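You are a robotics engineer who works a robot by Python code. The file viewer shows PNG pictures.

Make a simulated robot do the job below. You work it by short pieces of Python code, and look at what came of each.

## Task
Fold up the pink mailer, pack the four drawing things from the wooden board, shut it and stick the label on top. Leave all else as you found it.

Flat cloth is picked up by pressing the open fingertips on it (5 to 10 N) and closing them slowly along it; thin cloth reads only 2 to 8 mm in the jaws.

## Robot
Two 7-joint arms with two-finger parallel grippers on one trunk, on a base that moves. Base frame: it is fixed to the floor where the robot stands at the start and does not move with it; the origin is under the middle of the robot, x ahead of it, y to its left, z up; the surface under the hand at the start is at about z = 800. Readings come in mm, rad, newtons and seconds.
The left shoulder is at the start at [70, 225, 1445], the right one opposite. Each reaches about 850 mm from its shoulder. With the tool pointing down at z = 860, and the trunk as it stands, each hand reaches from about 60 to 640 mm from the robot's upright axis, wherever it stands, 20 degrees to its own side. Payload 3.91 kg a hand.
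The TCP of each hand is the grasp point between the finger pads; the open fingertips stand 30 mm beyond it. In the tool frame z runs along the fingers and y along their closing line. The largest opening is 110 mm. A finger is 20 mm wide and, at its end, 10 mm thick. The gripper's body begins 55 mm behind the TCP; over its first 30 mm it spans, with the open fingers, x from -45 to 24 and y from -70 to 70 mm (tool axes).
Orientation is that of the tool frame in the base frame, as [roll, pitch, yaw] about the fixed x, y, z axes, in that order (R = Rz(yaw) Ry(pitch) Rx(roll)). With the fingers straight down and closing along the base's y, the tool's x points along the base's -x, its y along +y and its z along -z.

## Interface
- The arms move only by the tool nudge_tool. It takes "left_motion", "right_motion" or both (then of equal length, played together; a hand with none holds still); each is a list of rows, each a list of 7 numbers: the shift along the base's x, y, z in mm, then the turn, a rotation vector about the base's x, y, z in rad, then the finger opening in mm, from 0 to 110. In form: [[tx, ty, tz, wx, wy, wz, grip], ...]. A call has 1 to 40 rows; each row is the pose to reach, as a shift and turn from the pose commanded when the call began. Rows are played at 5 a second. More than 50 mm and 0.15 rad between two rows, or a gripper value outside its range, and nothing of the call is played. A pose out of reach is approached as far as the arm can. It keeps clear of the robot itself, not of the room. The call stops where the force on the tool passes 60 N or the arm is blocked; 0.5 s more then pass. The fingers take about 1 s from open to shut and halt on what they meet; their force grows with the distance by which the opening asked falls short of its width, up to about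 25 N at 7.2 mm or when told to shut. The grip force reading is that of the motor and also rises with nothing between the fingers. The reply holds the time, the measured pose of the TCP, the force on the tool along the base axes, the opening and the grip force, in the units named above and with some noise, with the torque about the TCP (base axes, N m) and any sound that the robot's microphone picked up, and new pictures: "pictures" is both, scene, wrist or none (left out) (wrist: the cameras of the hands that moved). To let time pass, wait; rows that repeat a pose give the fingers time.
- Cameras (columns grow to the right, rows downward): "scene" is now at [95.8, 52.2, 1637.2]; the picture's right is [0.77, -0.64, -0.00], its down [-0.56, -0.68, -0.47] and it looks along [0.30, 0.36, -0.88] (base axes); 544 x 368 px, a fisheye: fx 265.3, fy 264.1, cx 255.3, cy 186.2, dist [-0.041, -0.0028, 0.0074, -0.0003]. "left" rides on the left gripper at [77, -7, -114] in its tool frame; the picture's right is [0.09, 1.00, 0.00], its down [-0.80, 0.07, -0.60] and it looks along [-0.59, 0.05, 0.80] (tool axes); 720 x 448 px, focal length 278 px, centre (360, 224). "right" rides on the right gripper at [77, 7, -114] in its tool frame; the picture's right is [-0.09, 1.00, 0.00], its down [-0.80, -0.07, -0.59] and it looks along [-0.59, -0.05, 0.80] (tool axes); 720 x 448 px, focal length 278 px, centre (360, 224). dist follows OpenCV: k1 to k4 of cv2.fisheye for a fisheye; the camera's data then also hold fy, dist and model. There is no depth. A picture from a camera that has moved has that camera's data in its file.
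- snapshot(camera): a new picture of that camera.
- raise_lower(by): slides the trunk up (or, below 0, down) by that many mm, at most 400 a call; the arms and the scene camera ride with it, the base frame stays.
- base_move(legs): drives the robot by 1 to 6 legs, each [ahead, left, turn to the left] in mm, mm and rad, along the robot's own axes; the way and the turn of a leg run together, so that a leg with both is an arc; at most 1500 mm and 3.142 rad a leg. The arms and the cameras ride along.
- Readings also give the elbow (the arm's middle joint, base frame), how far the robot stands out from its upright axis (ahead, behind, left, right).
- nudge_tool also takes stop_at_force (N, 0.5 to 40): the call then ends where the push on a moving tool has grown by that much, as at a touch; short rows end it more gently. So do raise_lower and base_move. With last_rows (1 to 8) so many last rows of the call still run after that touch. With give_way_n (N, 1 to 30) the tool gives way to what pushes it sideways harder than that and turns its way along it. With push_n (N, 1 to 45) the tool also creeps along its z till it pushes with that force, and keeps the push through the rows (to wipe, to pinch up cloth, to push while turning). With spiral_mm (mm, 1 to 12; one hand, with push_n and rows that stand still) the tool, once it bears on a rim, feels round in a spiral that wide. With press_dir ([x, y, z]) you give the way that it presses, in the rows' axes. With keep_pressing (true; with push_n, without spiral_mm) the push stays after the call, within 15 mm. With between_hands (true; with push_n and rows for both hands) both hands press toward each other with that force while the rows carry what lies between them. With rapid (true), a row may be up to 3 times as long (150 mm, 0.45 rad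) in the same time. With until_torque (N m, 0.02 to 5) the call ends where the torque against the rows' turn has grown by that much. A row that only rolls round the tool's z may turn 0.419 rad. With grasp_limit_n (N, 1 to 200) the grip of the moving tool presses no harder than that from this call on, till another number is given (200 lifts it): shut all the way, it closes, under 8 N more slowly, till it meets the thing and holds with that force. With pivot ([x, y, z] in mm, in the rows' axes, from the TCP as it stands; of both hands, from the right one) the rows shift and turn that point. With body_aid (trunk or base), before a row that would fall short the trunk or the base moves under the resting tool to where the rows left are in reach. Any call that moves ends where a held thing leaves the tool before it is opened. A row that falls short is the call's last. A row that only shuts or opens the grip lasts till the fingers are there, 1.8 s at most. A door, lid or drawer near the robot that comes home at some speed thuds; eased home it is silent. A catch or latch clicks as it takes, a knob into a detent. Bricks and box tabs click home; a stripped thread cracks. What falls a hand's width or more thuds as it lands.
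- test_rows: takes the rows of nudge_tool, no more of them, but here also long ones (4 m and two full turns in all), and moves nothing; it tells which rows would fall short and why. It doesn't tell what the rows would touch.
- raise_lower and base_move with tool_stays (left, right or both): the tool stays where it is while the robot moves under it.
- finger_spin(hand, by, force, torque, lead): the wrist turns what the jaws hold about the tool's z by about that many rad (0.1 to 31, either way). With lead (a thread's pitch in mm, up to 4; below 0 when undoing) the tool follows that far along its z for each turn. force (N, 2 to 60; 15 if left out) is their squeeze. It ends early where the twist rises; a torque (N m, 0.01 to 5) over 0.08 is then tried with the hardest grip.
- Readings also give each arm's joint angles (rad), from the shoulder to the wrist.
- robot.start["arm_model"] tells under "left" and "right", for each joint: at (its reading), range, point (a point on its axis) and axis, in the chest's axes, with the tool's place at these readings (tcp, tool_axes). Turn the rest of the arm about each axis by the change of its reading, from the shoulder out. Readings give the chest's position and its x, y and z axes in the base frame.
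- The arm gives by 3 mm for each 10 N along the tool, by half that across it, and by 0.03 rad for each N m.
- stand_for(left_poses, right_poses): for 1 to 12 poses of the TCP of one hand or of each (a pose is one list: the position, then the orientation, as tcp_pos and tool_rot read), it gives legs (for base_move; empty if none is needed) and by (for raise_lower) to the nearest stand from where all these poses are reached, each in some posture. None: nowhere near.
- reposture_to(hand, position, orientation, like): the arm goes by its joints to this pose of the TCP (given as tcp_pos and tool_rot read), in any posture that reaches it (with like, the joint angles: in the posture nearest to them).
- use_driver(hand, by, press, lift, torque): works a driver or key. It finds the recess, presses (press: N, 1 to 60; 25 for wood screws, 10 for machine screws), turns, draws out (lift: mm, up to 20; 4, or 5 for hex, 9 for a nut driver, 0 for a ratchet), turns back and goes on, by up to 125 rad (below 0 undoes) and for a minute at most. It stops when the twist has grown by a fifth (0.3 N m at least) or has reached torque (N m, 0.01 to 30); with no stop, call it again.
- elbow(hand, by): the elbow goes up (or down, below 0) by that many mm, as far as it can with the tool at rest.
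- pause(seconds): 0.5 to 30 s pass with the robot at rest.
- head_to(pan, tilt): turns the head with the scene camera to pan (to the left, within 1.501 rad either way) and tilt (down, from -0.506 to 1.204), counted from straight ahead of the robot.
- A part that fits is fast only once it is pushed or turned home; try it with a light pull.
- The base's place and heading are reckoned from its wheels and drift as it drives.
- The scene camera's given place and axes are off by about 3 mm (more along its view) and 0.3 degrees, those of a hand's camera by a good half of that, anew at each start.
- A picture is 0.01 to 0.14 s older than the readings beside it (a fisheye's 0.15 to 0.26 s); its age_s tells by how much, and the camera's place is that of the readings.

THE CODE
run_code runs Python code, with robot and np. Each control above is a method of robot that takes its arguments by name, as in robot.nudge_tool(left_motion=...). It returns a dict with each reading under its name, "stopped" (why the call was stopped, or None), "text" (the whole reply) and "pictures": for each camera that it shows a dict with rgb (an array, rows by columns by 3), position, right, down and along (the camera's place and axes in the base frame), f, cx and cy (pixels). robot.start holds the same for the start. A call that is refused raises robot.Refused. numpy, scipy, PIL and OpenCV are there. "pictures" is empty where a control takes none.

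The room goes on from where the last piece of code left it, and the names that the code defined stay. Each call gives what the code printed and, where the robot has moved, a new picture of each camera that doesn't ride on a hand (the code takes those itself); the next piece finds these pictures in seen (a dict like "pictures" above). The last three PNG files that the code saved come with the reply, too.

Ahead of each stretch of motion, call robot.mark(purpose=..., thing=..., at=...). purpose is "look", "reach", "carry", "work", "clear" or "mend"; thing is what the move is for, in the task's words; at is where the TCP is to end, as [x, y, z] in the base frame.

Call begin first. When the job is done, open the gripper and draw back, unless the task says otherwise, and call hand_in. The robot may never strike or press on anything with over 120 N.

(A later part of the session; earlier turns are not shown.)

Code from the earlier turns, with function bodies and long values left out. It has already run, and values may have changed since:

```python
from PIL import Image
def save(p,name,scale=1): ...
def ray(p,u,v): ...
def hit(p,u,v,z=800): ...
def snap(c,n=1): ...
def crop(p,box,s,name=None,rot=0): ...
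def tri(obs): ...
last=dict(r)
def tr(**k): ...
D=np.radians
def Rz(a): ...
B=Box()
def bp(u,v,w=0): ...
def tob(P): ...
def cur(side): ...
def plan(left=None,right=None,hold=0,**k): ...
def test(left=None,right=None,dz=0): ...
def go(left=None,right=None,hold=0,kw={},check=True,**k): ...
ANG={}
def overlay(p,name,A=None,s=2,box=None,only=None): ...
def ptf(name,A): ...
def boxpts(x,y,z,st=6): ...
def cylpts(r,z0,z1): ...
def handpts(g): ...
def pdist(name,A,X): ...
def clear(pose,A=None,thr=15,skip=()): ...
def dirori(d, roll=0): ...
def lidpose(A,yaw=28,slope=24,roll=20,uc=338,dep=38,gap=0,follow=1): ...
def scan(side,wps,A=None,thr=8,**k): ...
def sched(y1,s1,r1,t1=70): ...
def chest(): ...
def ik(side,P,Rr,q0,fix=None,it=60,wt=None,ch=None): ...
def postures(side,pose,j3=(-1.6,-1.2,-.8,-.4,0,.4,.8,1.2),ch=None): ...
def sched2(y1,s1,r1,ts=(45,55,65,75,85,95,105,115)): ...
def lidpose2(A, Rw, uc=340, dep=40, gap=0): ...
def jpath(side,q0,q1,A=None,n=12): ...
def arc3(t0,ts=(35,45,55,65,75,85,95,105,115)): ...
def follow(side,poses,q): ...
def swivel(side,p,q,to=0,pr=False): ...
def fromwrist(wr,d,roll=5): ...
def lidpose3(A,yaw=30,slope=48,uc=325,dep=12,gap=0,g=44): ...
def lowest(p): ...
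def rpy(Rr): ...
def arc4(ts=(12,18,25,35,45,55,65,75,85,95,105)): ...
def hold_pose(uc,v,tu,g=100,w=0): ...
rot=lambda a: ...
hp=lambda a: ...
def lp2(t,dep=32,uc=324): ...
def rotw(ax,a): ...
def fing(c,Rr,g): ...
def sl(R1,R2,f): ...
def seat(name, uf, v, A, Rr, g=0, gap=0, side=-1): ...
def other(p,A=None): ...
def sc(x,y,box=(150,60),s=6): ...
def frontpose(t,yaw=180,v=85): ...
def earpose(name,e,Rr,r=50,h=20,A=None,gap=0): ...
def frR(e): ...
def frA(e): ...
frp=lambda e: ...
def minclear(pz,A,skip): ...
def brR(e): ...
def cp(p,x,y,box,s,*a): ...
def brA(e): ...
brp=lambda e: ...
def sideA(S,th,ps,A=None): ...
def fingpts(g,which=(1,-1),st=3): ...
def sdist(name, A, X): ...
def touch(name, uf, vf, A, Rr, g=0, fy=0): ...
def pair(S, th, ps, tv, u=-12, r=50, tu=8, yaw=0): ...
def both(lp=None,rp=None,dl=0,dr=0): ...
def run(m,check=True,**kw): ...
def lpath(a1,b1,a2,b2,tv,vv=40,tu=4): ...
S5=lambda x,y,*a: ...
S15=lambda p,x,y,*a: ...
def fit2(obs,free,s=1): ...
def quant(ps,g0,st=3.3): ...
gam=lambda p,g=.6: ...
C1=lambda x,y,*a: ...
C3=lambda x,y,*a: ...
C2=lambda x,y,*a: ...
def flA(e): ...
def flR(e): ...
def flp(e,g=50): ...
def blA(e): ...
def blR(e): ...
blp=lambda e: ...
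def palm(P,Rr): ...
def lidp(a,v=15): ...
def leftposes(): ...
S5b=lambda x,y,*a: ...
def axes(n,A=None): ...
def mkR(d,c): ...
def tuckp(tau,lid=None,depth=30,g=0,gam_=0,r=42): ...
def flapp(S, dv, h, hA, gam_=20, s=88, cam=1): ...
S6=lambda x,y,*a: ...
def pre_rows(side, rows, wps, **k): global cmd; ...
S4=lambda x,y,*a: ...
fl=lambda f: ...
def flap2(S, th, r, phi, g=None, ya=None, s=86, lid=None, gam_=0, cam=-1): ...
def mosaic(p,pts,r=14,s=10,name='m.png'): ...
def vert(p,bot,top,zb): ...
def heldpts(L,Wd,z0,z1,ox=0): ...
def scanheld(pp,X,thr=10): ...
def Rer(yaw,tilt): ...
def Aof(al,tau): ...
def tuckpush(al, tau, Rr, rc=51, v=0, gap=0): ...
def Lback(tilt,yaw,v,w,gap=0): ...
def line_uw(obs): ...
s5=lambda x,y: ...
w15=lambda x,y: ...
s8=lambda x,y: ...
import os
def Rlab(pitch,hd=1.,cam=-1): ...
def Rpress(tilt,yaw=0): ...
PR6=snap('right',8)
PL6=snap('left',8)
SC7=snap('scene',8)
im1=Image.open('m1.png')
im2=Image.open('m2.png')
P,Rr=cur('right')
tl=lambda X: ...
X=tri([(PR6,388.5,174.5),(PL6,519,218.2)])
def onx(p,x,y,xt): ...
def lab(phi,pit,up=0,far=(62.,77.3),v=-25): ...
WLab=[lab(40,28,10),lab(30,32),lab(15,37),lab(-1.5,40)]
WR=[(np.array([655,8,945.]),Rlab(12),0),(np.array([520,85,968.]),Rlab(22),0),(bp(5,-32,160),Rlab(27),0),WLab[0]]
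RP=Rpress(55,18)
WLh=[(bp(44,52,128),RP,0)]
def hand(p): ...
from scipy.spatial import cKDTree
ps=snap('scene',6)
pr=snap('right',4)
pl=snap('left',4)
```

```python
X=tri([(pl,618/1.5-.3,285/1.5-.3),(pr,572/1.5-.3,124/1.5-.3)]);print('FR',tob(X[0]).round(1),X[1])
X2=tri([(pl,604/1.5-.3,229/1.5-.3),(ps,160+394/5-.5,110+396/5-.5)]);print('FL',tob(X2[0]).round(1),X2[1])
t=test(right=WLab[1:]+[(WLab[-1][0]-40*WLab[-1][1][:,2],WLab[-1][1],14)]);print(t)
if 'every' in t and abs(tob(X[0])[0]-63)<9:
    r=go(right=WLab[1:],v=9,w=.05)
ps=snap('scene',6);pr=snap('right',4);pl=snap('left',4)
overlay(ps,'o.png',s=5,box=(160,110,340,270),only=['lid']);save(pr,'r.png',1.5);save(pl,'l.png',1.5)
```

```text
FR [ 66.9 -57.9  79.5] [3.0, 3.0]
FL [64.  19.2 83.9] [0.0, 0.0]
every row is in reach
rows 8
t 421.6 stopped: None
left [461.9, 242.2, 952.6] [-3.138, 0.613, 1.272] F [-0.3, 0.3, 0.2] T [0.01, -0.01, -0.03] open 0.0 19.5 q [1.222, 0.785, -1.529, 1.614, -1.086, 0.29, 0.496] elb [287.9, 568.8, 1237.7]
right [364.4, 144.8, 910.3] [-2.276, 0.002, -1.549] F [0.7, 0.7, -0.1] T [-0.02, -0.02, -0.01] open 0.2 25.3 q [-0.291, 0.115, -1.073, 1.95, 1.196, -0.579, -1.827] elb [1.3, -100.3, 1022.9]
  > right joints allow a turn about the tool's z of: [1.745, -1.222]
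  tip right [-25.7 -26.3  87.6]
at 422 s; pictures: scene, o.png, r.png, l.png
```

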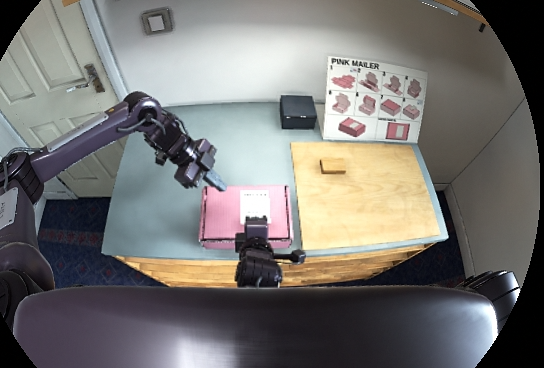

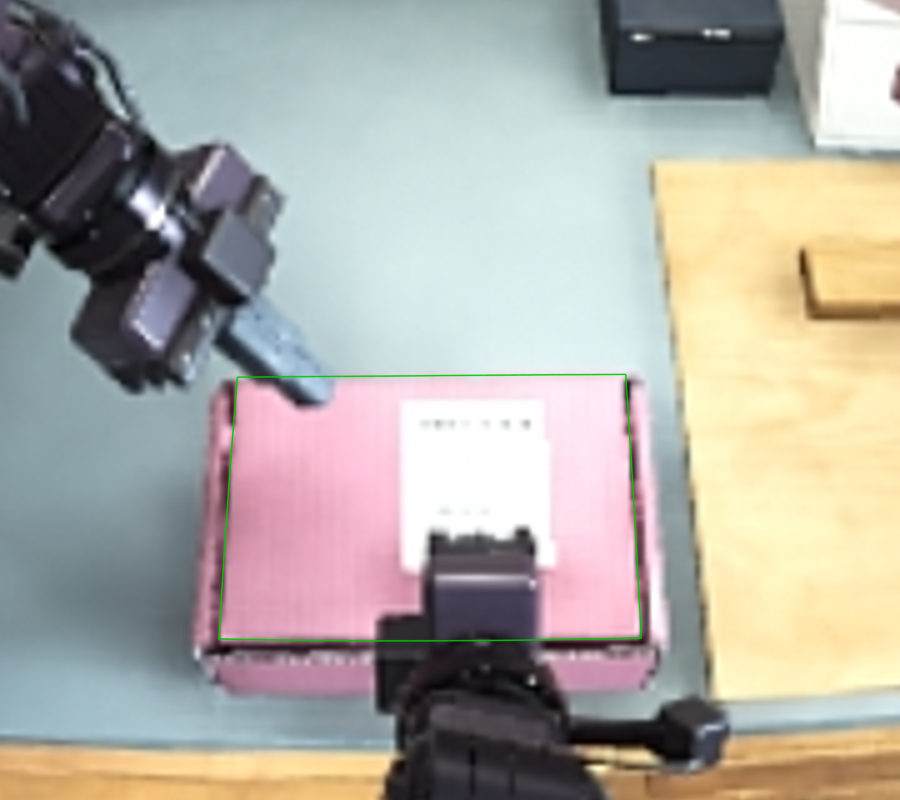

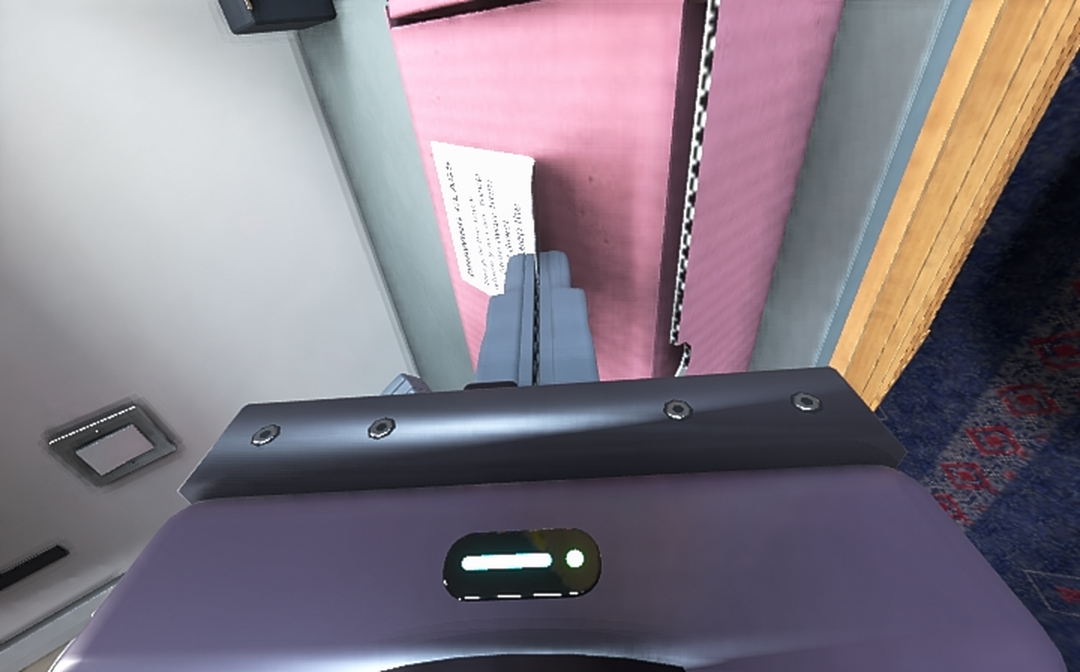

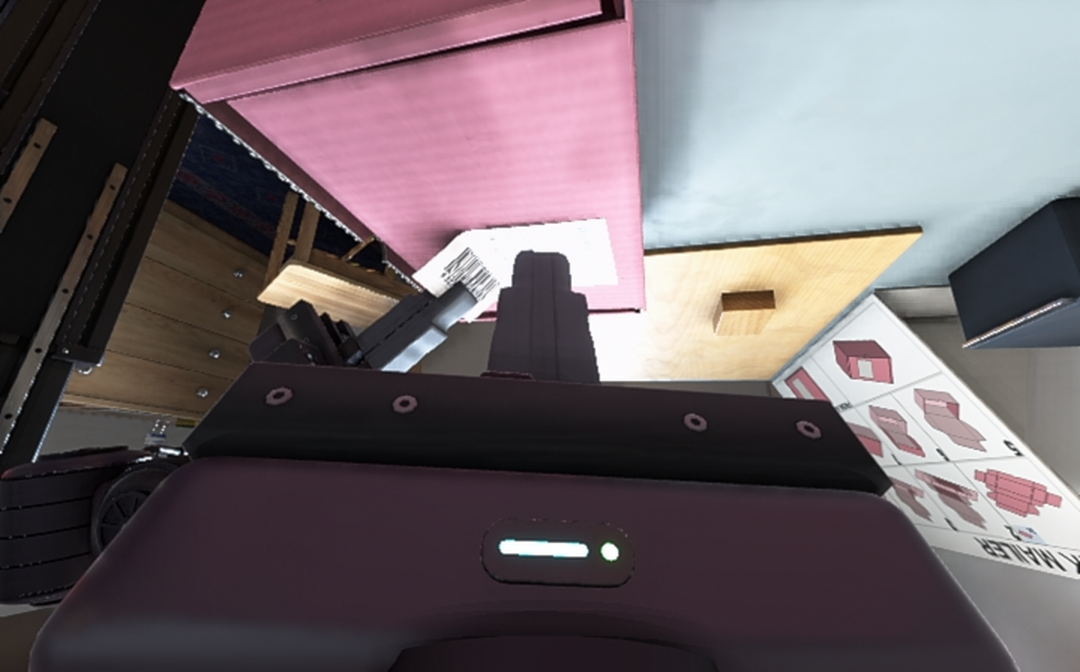

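```python
PRr,RRr=cur('right')
Lp=(bp(35,-32,86),RP,0.)
print('hands apart',cKDTree(hand((PRr,RRr,0))).query(hand((bp(35,-32,79),RP,0)))[0].min())
robot.mark(purpose='work',thing='label',at=list(map(float,bp(35,-32,81)-30*RP[:,2])))
r=go(left=[(bp(38,-15,106),RP,0),(*Lp,10)],right=[(PRr+[0,0,-2],RRr,0)],v=26)
P,R_=cur('left')
r=run(both(lp=[(P,R_,0.)]*8),push_n=8,press_dir=[0,0,-1],keep_pressing=True)
ps=snap('scene',6);pr=snap('right',4);pl=snap('left',4)
overlay(ps,'o.png',s=5,box=(160,110,340,270),only=['lid']);save(pr,'r.png',1.5);save(pl,'l.png',1.5)
```

```text
hands apart 21.685232062846044
rows 7
t 423.3 stopped: None
left [451.8, 156.8, 913.5] [3.136, 0.609, 1.268] F [0.7, 0.7, -0.5] T [-0.01, -0.01, 0.05] open 0.0 19.4 q [1.14, 0.571, -1.543, 1.525, -1.0, 0.162, 0.564] elb [312.1, 512.4, 1203.7]
right [364.6, 145.7, 908.0] [-2.275, 0.0, -1.551] F [-1.7, -0.4, 1.4] T [-0.11, 0.0, 0.0] open 0.2 25.1 q [-0.288, 0.112, -1.075, 1.939, 1.196, -0.576, -1.824] elb [5.5, -98.1, 1025.9]
  > left joints allow a turn about the tool's z of: [4.189, -2.618]
  > right joints allow a turn about the tool's z of: [1.745, -1.222]
  tip left [ 33.8 -32.3  85.6]
  tip right [-25.5 -25.5  85.3]
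rows 8
t 425.1 stopped: None
left [452.5, 158.9, 907.5] [3.135, 0.611, 1.276] F [-1.8, 2.1, 8.9] T [-0.05, 0.05, 0.01] open 0.0 19.6 q [1.129, 0.565, -1.548, 1.51, -0.988, 0.157, 0.559] elb [314.4, 514.0, 1202.8]
right [364.5, 145.7, 907.8] [-2.273, -0.001, -1.55] F [1.0, 0.2, 1.7] T [-0.29, -0.07, -0.11] open 0.2 25.6 q [-0.288, 0.112, -1.073, 1.937, 1.194, -0.574, -1.824] elb [5.5, -98.1, 1025.9]
  > left joints allow a turn about the tool's z of: [4.014, -2.618]
  tip left [ 34.7 -30.4  79.6]
at 425 s; pictures: scene, o.png, r.png, l.png
```

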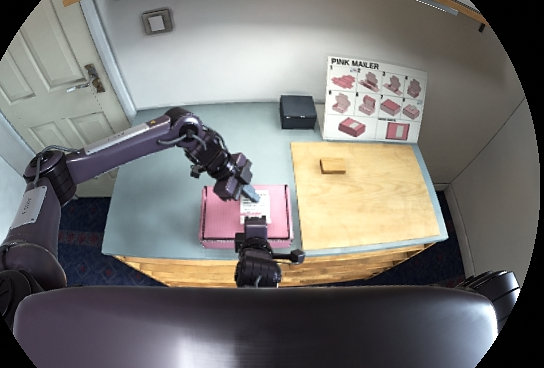

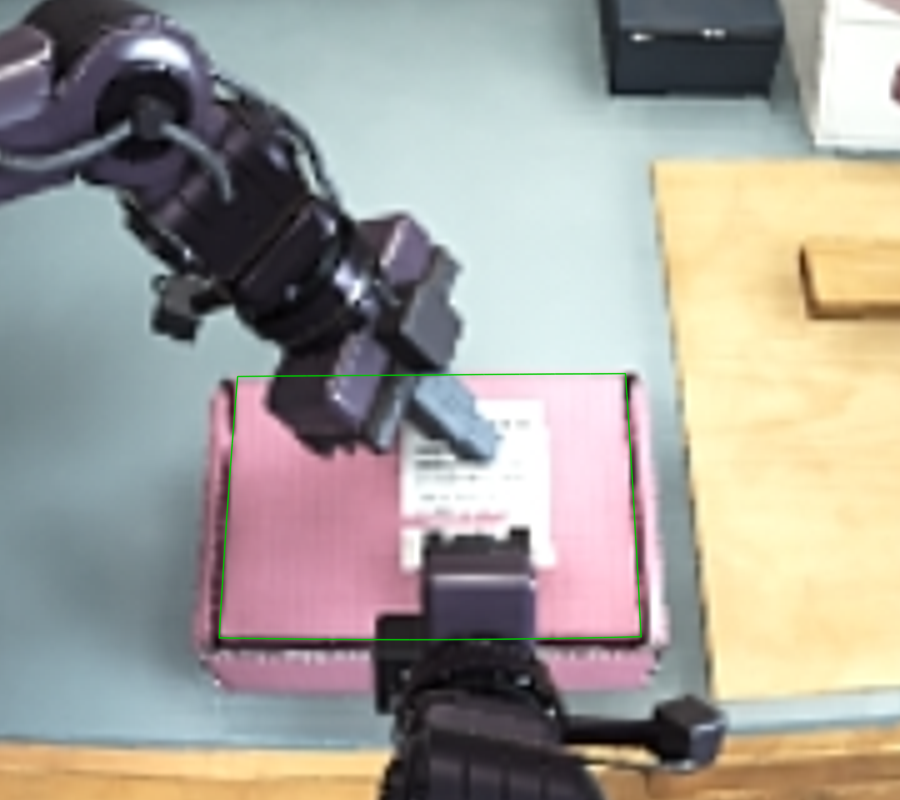

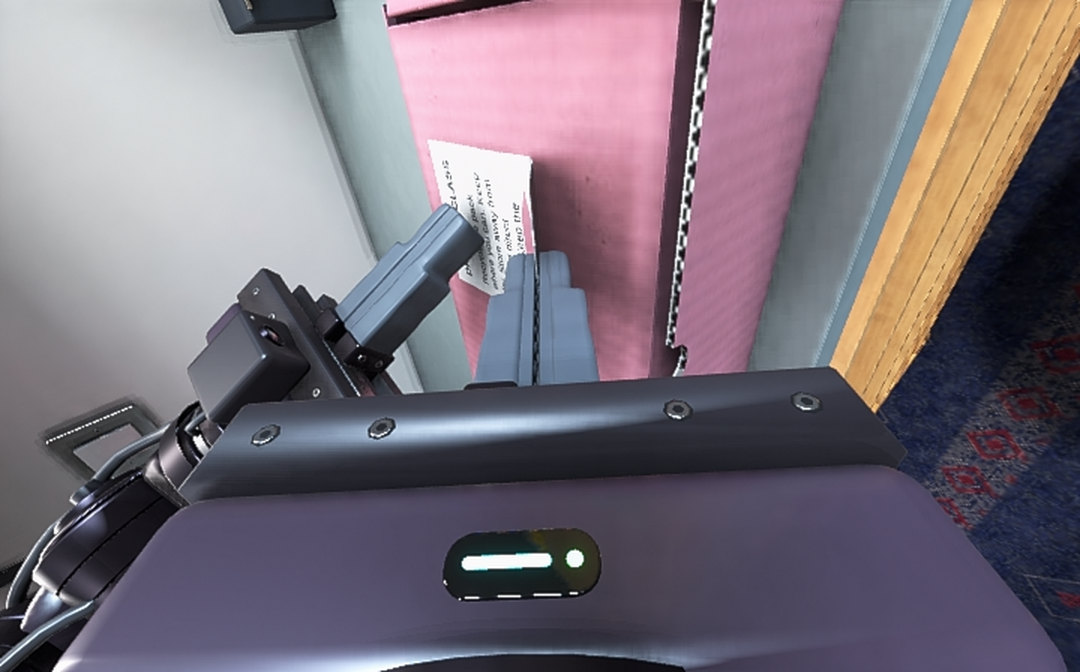

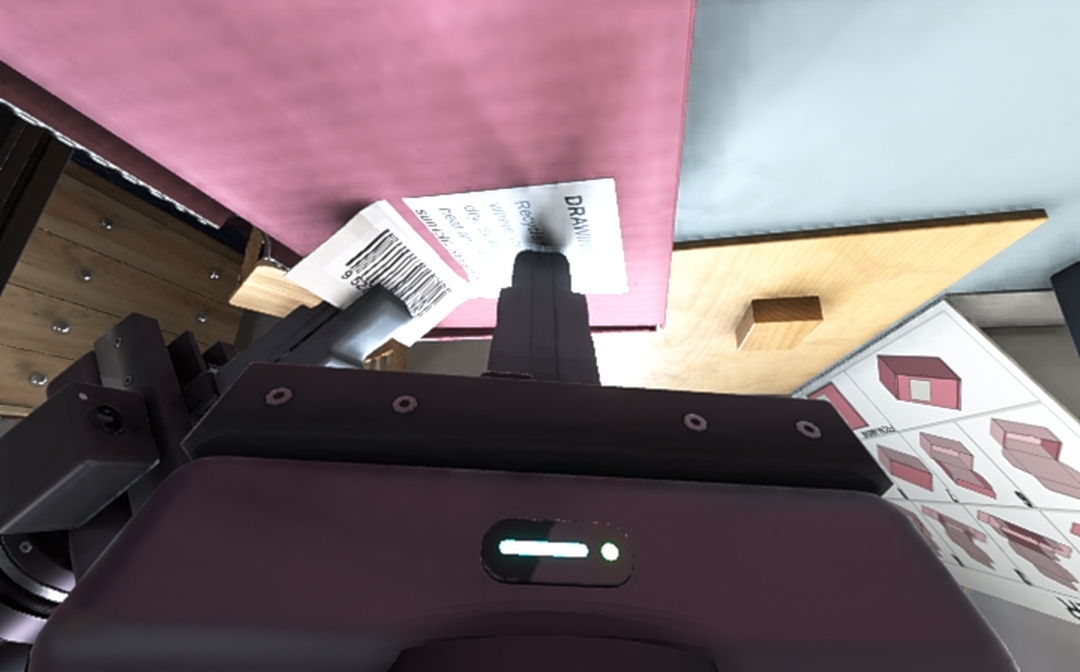

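```python
P,R_=cur('right');e=Rz(B.a)@np.array([-np.cos(D(30)),0,np.sin(D(30))])
rows=[(P+[0,0,1],R_,8.)]*3+[(P+[0,0,1]+e*s,R_,8.) for s in (8,20,32,42)]
robot.mark(purpose='clear',thing='label',at=list(map(float,rows[-1][0]-30*R_[:,2])))
r=run(both(rp=rows))
ps=snap('scene',6);pr=snap('right',4);pl=snap('left',4)
overlay(ps,'o.png',s=5,box=(160,110,340,270),only=['lid']);save(pr,'r.png',1.5);save(pl,'l.png',1.5)
```

```text
rows 7
t 427.0 stopped: None
left [452.6, 158.8, 907.5] [3.133, 0.61, 1.276] F [0.2, 2.2, 8.5] T [-0.01, 0.03, 0.0] open 0.0 19.7 q [1.127, 0.567, -1.546, 1.513, -0.988, 0.154, 0.559] elb [314.9, 515.4, 1199.7]
right [327.2, 144.3, 929.3] [-2.274, 0.004, -1.553] F [0.1, -0.5, -0.8] T [0.02, -0.04, 0.02] open 8.1 0.1 q [-0.442, 0.086, -1.086, 2.053, 1.22, -0.464, -1.948] elb [-38.8, -90.2, 1042.1]
  > right joints allow a turn about the tool's z of: [1.047, -1.047]
  tip right [-62.9 -26.2 106.6]
at 427 s; pictures: scene, o.png, r.png, l.png
```

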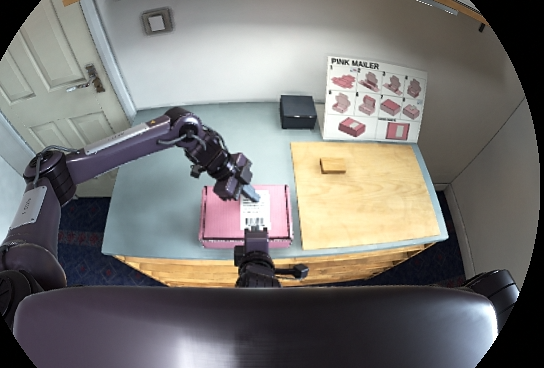

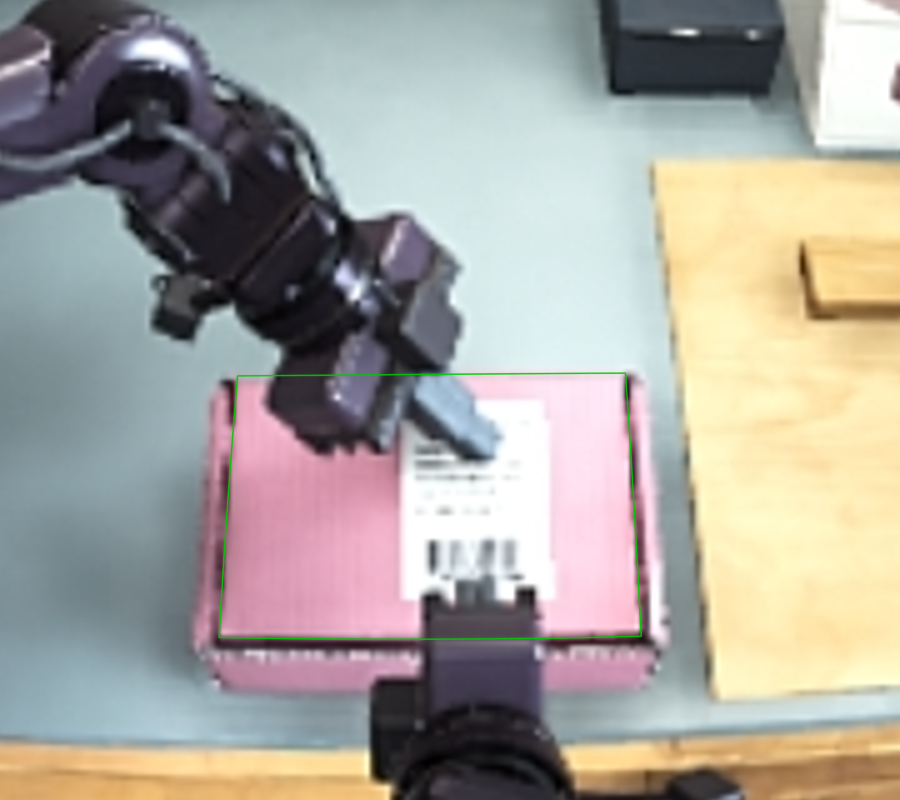

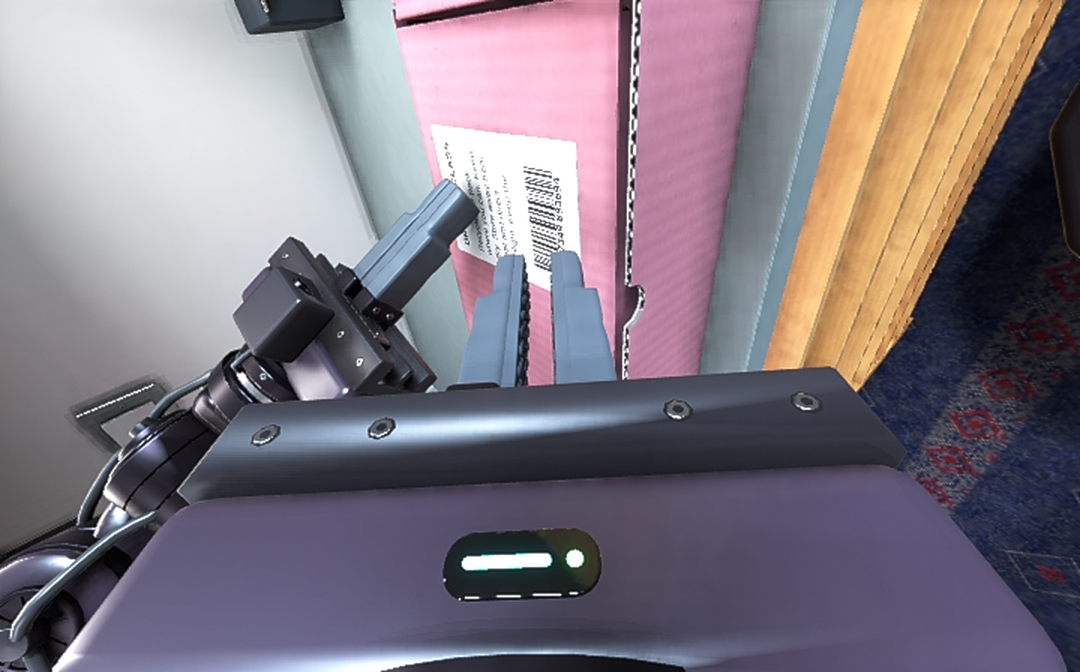

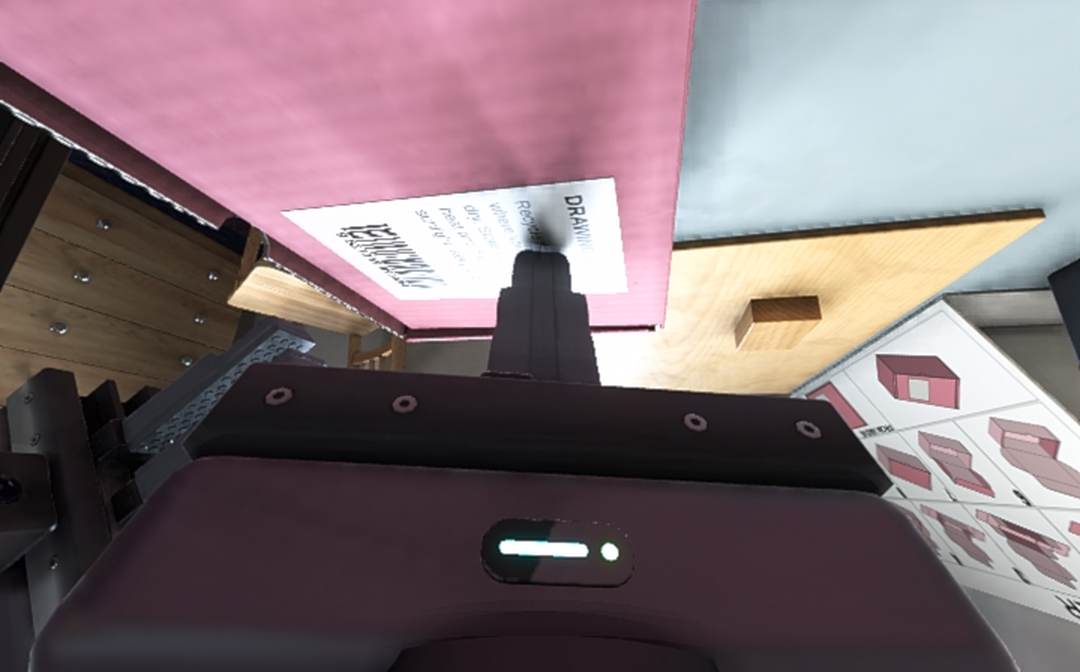

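```python
c=[tob(hit(pr,x/1.5-.3,y/1.5-.3,803.3+w)).round(1) for x,y,w in ((432,125,76.5),(576,142,71.5))]+[tob(hit(pl,x/1.5-.3,y/1.5-.3,803.3+w)).round(1) for x,y,w in ((281,211,71.5),(614,178,76.5),(627,292,76.5),(400,299,71.5))];print(c)
for pit in (34,40):
  for vR in (-27,-42):
    Rt=(bp(-31,vR,79),Rlab(pit,1),0.)
    print(pit,vR,test(right=[(bp(-40,vR,98),Rt[1],0.),Rt]),clear(Rt,ANG,8),[round(cKDTree(hand(Rt)).query(hand((bp(u,-30,79),RP,0)))[0].min(),1) for u in (20,10,2)])
```

```text
[array([ 63.6, -64.7,  76.5]), array([-47.9, -66. ,  71.5]), array([-44.1,  14.3,  71.5]), array([66.6, 16.5, 76.5]), array([ 67. , -56.1,  76.5]), array([-44. , -59.3,  71.5])]
34 -27 every row is in reach {'fing-lid': 0.0} [np.float64(21.2), np.float64(11.7), np.float64(4.2)]
34 -42 every row is in reach {'fing-lid': 0.0} [np.float64(21.4), np.float64(12.1), np.float64(6.6)]
40 -27 every row is in reach {'fing-lid': 0.0} [np.float64(11.0), np.float64(2.6), np.float64(1.8)]
40 -42 every row is in reach {'fing-lid': 0.0} [np.float64(12.6), np.float64(5.6), np.float64(2.3)]
at 427 s; pictures: scene
```

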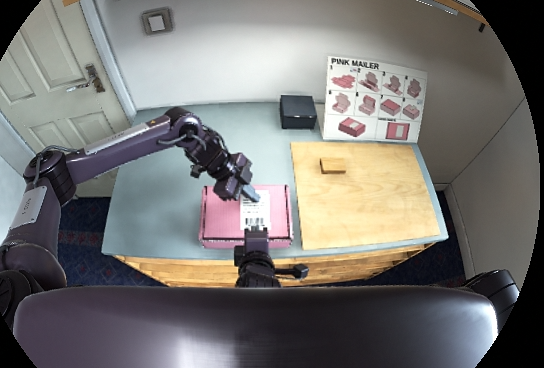

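```python
R34=Rlab(34,1)
robot.mark(purpose='work',thing='label',at=list(map(float,bp(-28,-27,80)-30*R34[:,2])))
r=go(right=[(bp(-42,-27,97),Rlab(36,1),0.),(bp(-28,-27,83),R34,0.,9)],v=14)
P,R_=cur('right')
r=run(both(rp=[(P,R_,0.)]*7),push_n=6,press_dir=[0,0,-1],keep_pressing=True)
print('tip w',tob(cur('right')[0]))
RP2=Rpress(55,30)
print('apart',[round(cKDTree(hand((*cur('right'),0))).query(hand((bp(u,-30,79),RP2,0)))[0].min(),1) for u in (14,8,4)],test(left=[(bp(53,-30,80),RP,0),(bp(8,-30,78),RP2,0)]))
pl=snap('left',4);save(pl,'l.png',1.5);pr=snap('right',4);save(pr,'r.png',1.5)
```

```text
rows 5
t 428.4 stopped: None
left [452.6, 158.8, 907.5] [3.133, 0.61, 1.276] F [0.3, 2.0, 7.9] T [-0.04, 0.0, 0.01] open 0.0 20.1 q [1.127, 0.567, -1.546, 1.513, -0.988, 0.154, 0.559] elb [314.9, 515.4, 1199.7]
right [359.5, 142.7, 903.8] [-2.164, 0.002, -1.551] F [-0.2, 0.5, -0.5] T [-0.01, -0.03, 0.01] open 0.0 18.1 q [-0.372, 0.122, -1.038, 1.915, 1.1, -0.389, -1.761] elb [-18.4, -103.9, 1032.0]
  > right joints allow a turn about the tool's z of: [1.745, -1.396]
  tip right [-28.6 -28.4  83.7]
rows 7
t 430.0 stopped: None
left [452.6, 158.7, 907.5] [3.133, 0.608, 1.275] F [0.4, 2.9, 8.2] T [-0.03, 0.0, -0.03] open 0.0 19.8 q [1.129, 0.567, -1.546, 1.511, -0.988, 0.154, 0.559] elb [314.9, 515.4, 1199.7]
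right [360.2, 142.9, 899.2] [-2.155, -0.001, -1.553] F [-1.6, -1.8, 6.4] T [-0.02, -0.1, -0.04] open 0.0 17.8 q [-0.368, 0.122, -1.037, 1.894, 1.091, -0.377, -1.742] elb [-19.0, -103.0, 1032.8]
  > right joints allow a turn about the tool's z of: [1.745, -1.396]
  tip right [-27.8 -28.3  79.4]
tip w [-27.77359402 -28.30645862  79.35394927]
apart [np.float64(21.8), np.float64(16.1), np.float64(12.4)] every row is in reach
at 430 s; pictures: scene, l.png, r.png
```

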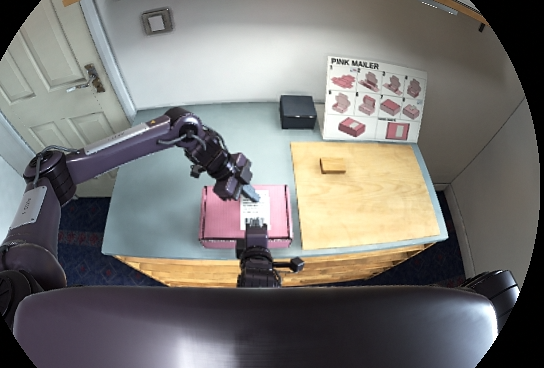

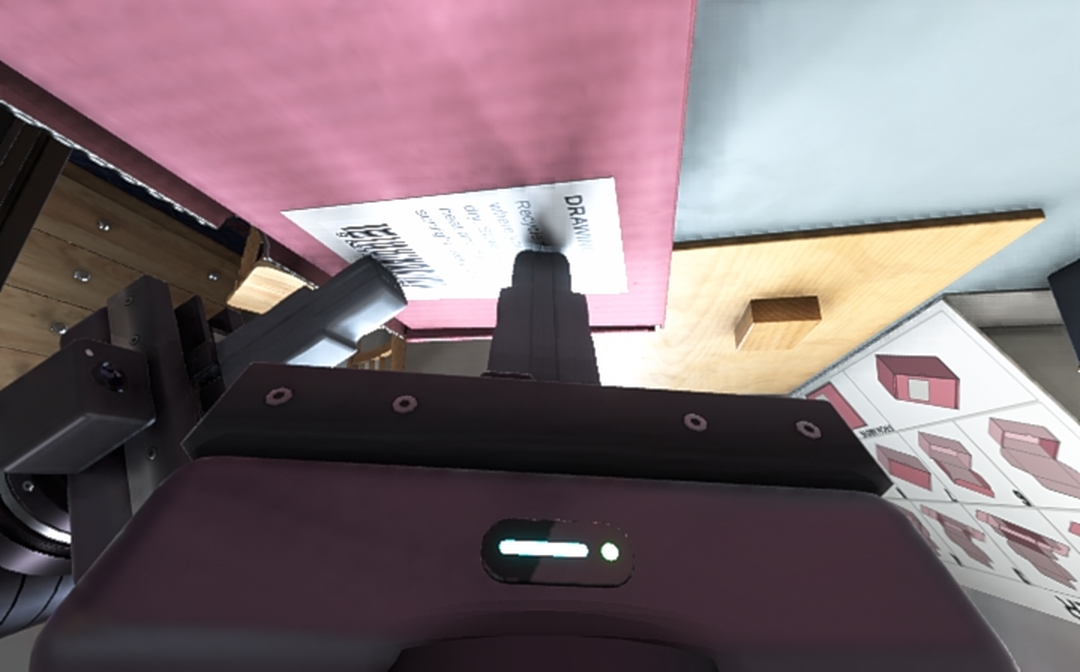

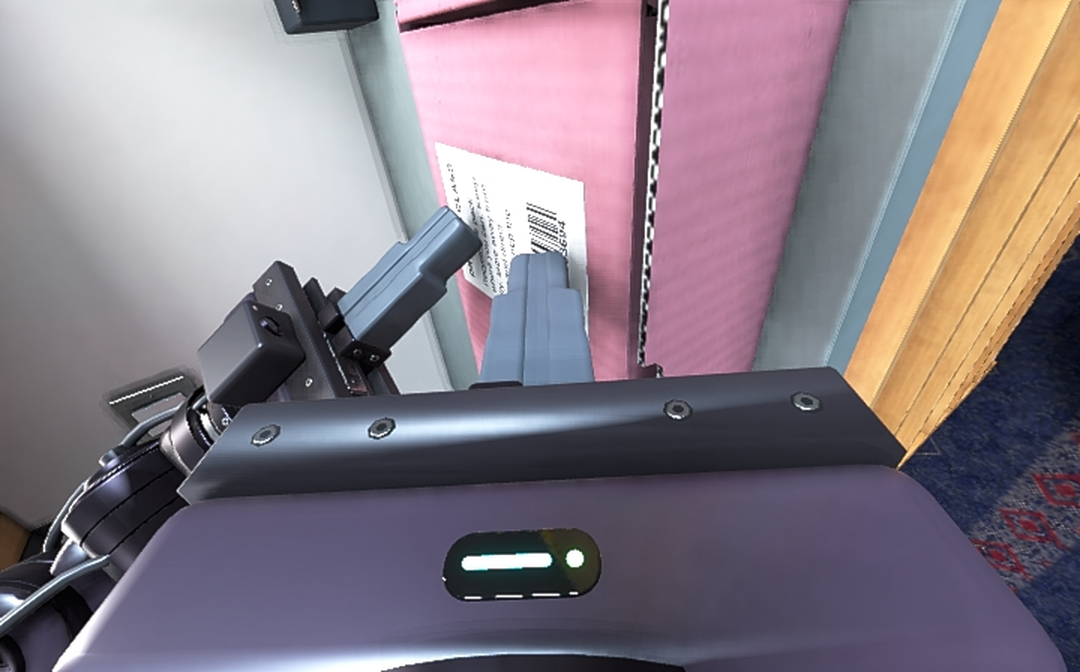

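```python
eu=Rz(B.a)@np.array([1,0,0.]);rows=[]
PLt,RLt=cur('left');dtip=30*RLt[:,2]
for du,yw in [(6,0),(12,0),(17,0),(17,0),(11,2),(4,4),(-3,6),(-10,8),(-17,10),(-23,11),(-28,12),(-28,12)]:
    Rw=Rz(D(-yw));s=eu*du+[0,0,du*.04]+dtip-Rw@dtip
    rows.append([*map(float,s),0.,0.,float(D(-yw)),0.])
print((Rz(D(-12))@RLt)[:,2].round(2),RP2[:,2].round(2))
robot.mark(purpose='work',thing='label',at=list(map(float,bp(7,-30,79)-30*RP2[:,2])))
r=run({'left_motion':rows},push_n=6,press_dir=[0,0,-1])
print(tob(cur('right')[0]))
pl=snap('left',4);save(pl,'l.png',1.5);pr=snap('right',4);save(pr,'r.png',1.5)
```

```text
[-0.27 -0.5  -0.82] [-0.28 -0.5  -0.82]
rows 12
t 432.9 stopped: None
left [427.3, 156.5, 907.0] [3.131, 0.605, 1.057] F [1.0, -0.1, 4.6] T [-0.02, -0.03, -0.01] open 0.0 19.6 q [1.164, 0.525, -1.593, 1.501, -1.065, 0.222, 0.403] elb [323.6, 501.6, 1210.5]
right [357.8, 142.6, 899.2] [-2.162, 0.0, -1.555] F [-2.6, 0.0, 3.3] T [0.05, -0.04, -0.01] open 0.0 19.2 q [-0.372, 0.122, -1.038, 1.899, 1.093, -0.38, -1.744] elb [-19.0, -100.0, 1032.9]
  > left joints allow a turn about the tool's z of: [4.014, -2.793]
  tip left [  6.2 -30.7  79. ]
[-30.29493717 -28.59783724  79.17917598]
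at 433 s; pictures: scene, l.png, r.png
```

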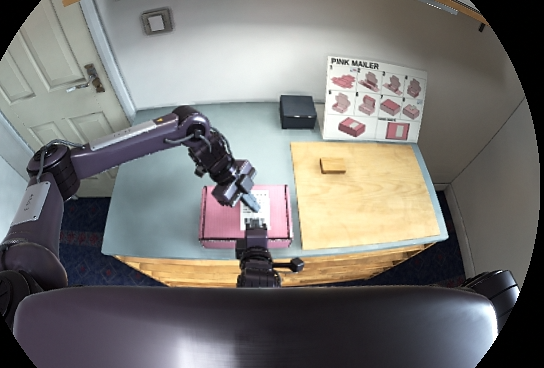

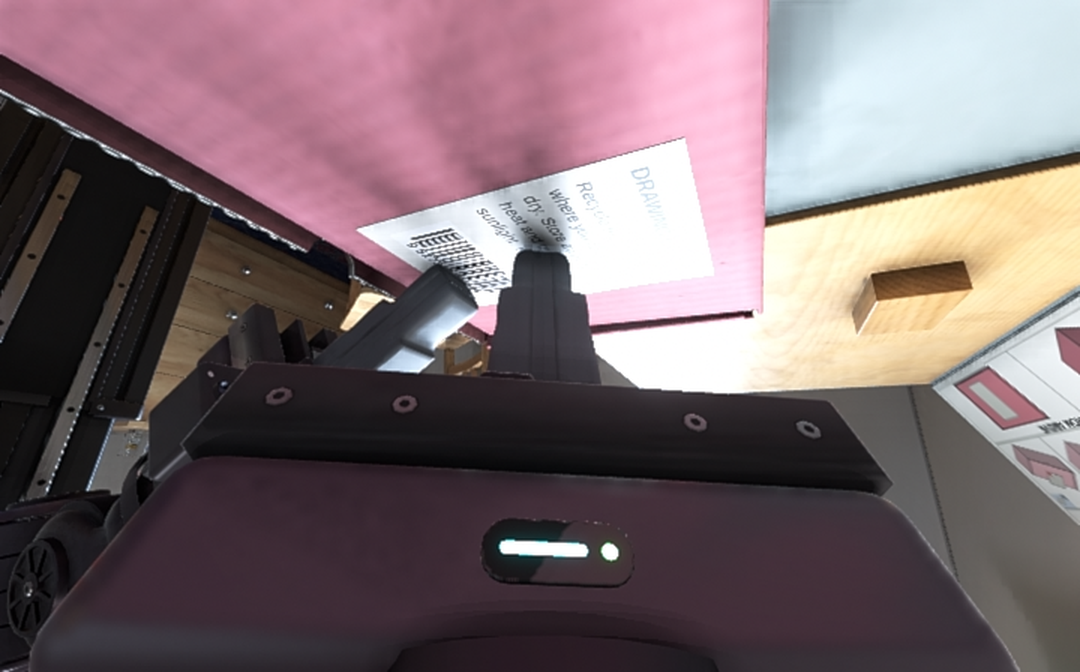

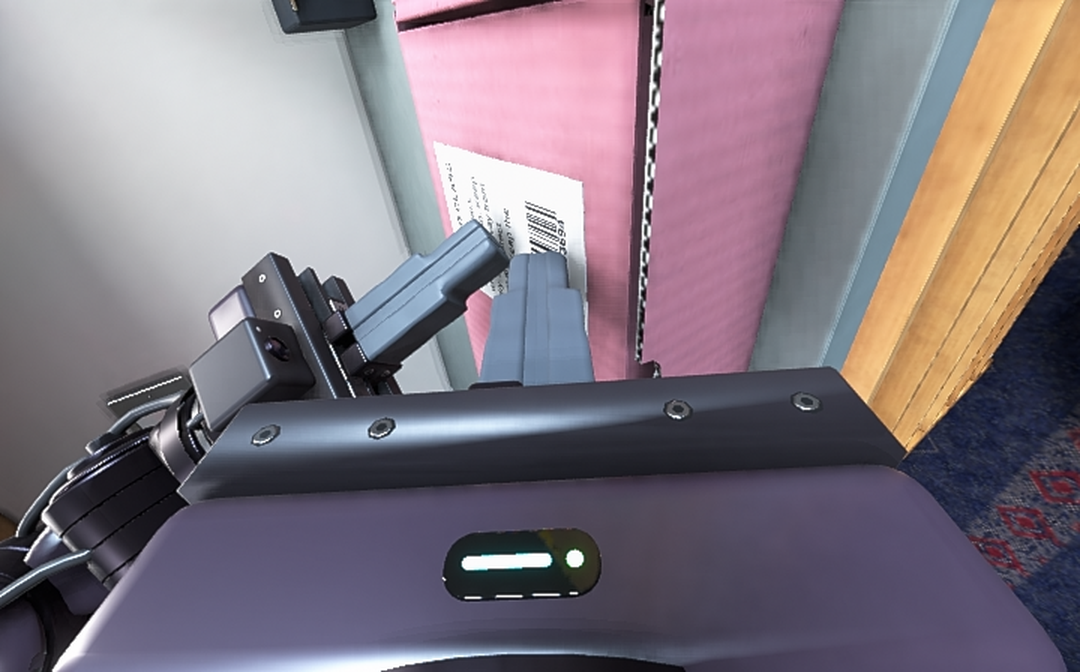

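```python
PLt,RLt=cur('left');PRt,RRt=cur('right')
WLe=[(PLt+[4,8,24],RLt,0,14),(bp(35,70,165),Rpress(55,18),40),(bp(20,190,200),Rpress(55,10),70)]
WRe=[(PRt+[-3,-4,22],RRt,0,14),(bp(-30,-100,150),Rlab(40,5),40),(bp(-20,-240,185),Rlab(45,8),70)]
print(test(left=WLe,right=WRe))
robot.mark(purpose='clear',thing='pink mailer',at=list(map(float,WRe[-1][0]-30*WRe[-1][1][:,2])))
r=go(left=WLe,right=WRe,v=35)
ps=snap('scene',10);pr=snap('right',4);pl=snap('left',4)
crop(ps,(170,85,450,270),4,'o.png');save(pr,'r.png',1.5);save(pl,'l.png',1.5)
```

```text
right hand would fall short: row 3 (row 3: the arm would meet the robot's body; short by 143.0 mm and 0.105 rad; the last pose is in reach with the trunk moved by 50.0 mm; with body_aid the robot looks for a place from which the rows are in reach)
NOT MOVED: right hand would fall short: row 6, 7, 8, 9, 10 (row 6: the arm would meet the robot's body; short by 31.0 mm and 0.035 rad; the last pose is in reach with the trunk moved by 50.0 mm; with body_aid the robot looks for a place from which the rows are in reach)
at 433 s; pictures: scene, o.png, r.png, l.png
```

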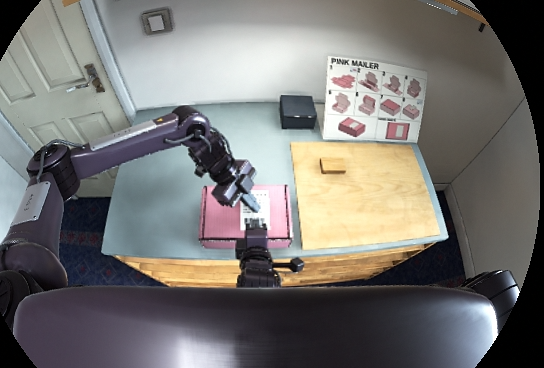

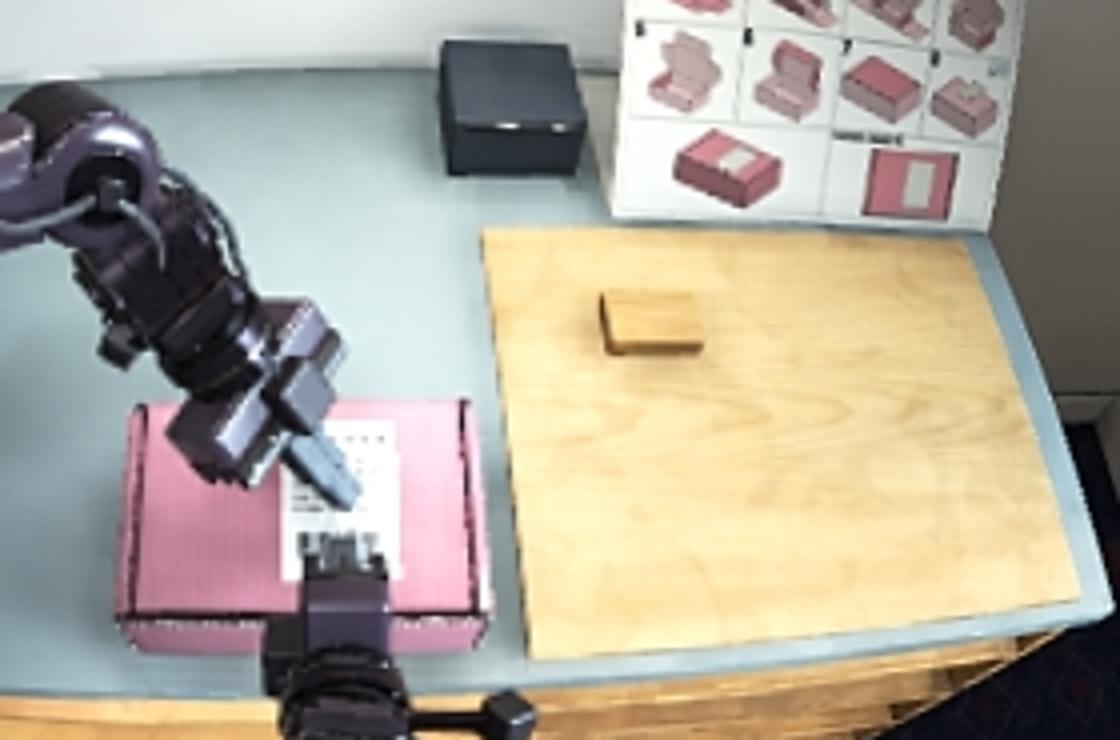

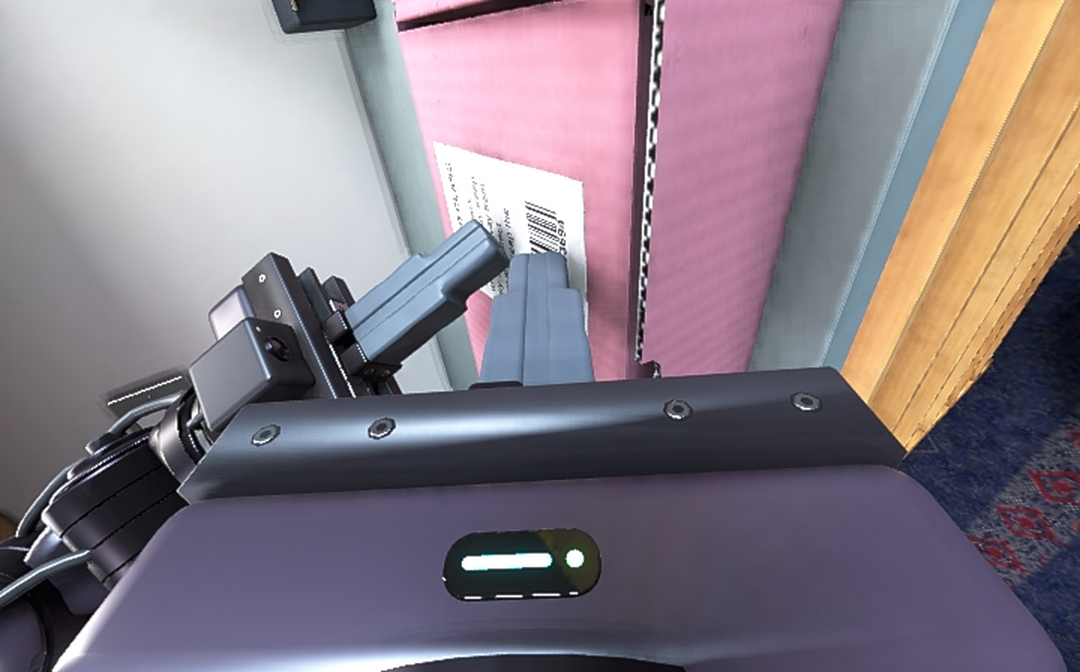

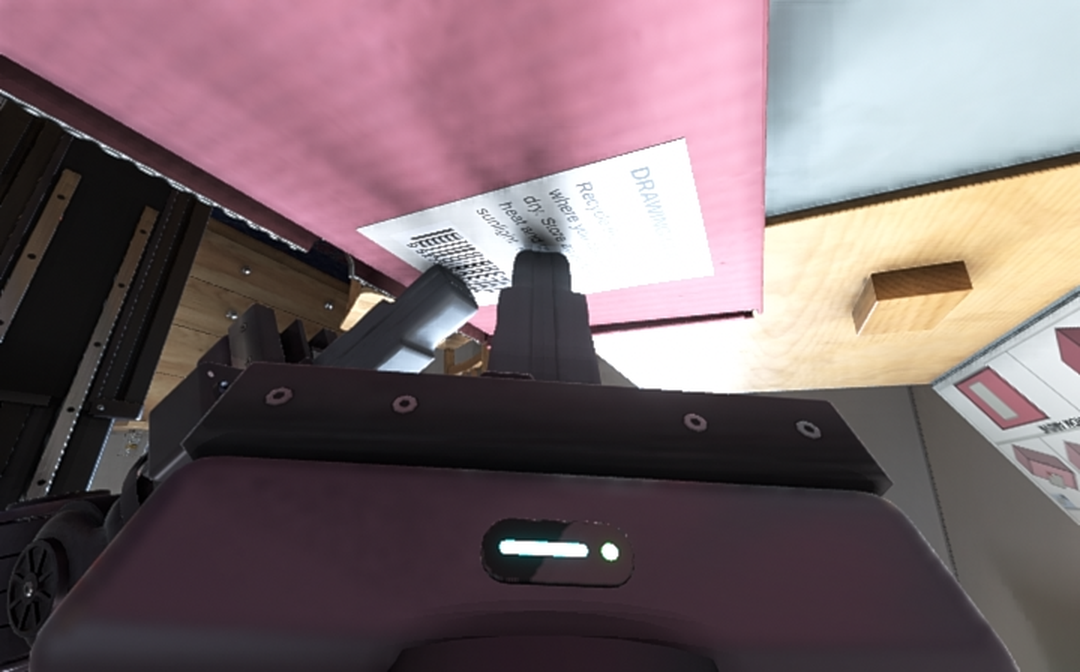

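```python
cands=[[(bp(-20,-90,145),Rlab(28,10),40),(bp(5,-200,185),Rlab(20,15),70)],
       [(bp(-20,-90,145),Rlab(28,0),40),(bp(5,-200,185),Rlab(18,0),70)],
       [(bp(-15,-80,145),Rlab(26,15),40),(bp(30,-190,190),Rlab(15,25),70)],
       [(bp(-20,-50,150),Rlab(26,0),40),(bp(0,-120,210),Rlab(15,0),70)]]
for c_ in cands:
    WRe=[(PRt+[-3,-4,22],RRt,0,14)]+c_
    m=plan(WLe,WRe,v=35);t=tr(**m);print(t[:160])
    if 'every row is in reach' in t:
        scan('right',WRe,thr=8)
        robot.mark(purpose='clear',thing='pink mailer',at=list(map(float,WRe[-1][0]-30*WRe[-1][1][:,2])))
        r=run(m);break
ps=snap('scene',10);pr=snap('right',4);pl=snap('left',4)
crop(ps,(170,85,450,270),4,'o.png');save(pr,'r.png',1.5);save(pl,'l.png',1.5)
```

```text
every row is in reach
  row 1 [-32. -29.  83.] {'fing-lid': 1.2}
rows 10
t 436.0 stopped: None
left [434.1, 378.5, 1027.1] [-3.136, 0.612, 1.422] F [-0.4, 0.6, 0.0] T [-0.02, -0.02, 0.01] open 70.1 0.1 q [1.25, 1.222, -1.388, 1.82, -1.222, 0.422, 0.461] elb [191.6, 645.7, 1282.5]
right [396.2, -32.9, 996.7] [-1.925, 0.002, -1.303] F [-0.1, -0.4, -0.2] T [-0.01, -0.02, 0.01] open 71.5 0.0 q [-0.501, 1.08, -0.684, 2.351, 0.705, -0.332, -1.089] elb [25.1, -340.7, 1177.9]
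  > left joints allow a turn about the tool's z of: [3.491, -2.618]
  > right joints allow a turn about the tool's z of: [4.363, -1.92]
  tip left [ 22.2 189.  199.2]
  tip right [   7.4 -197.7  183. ]
at 436 s; pictures: scene, o.png, r.png, l.png
```

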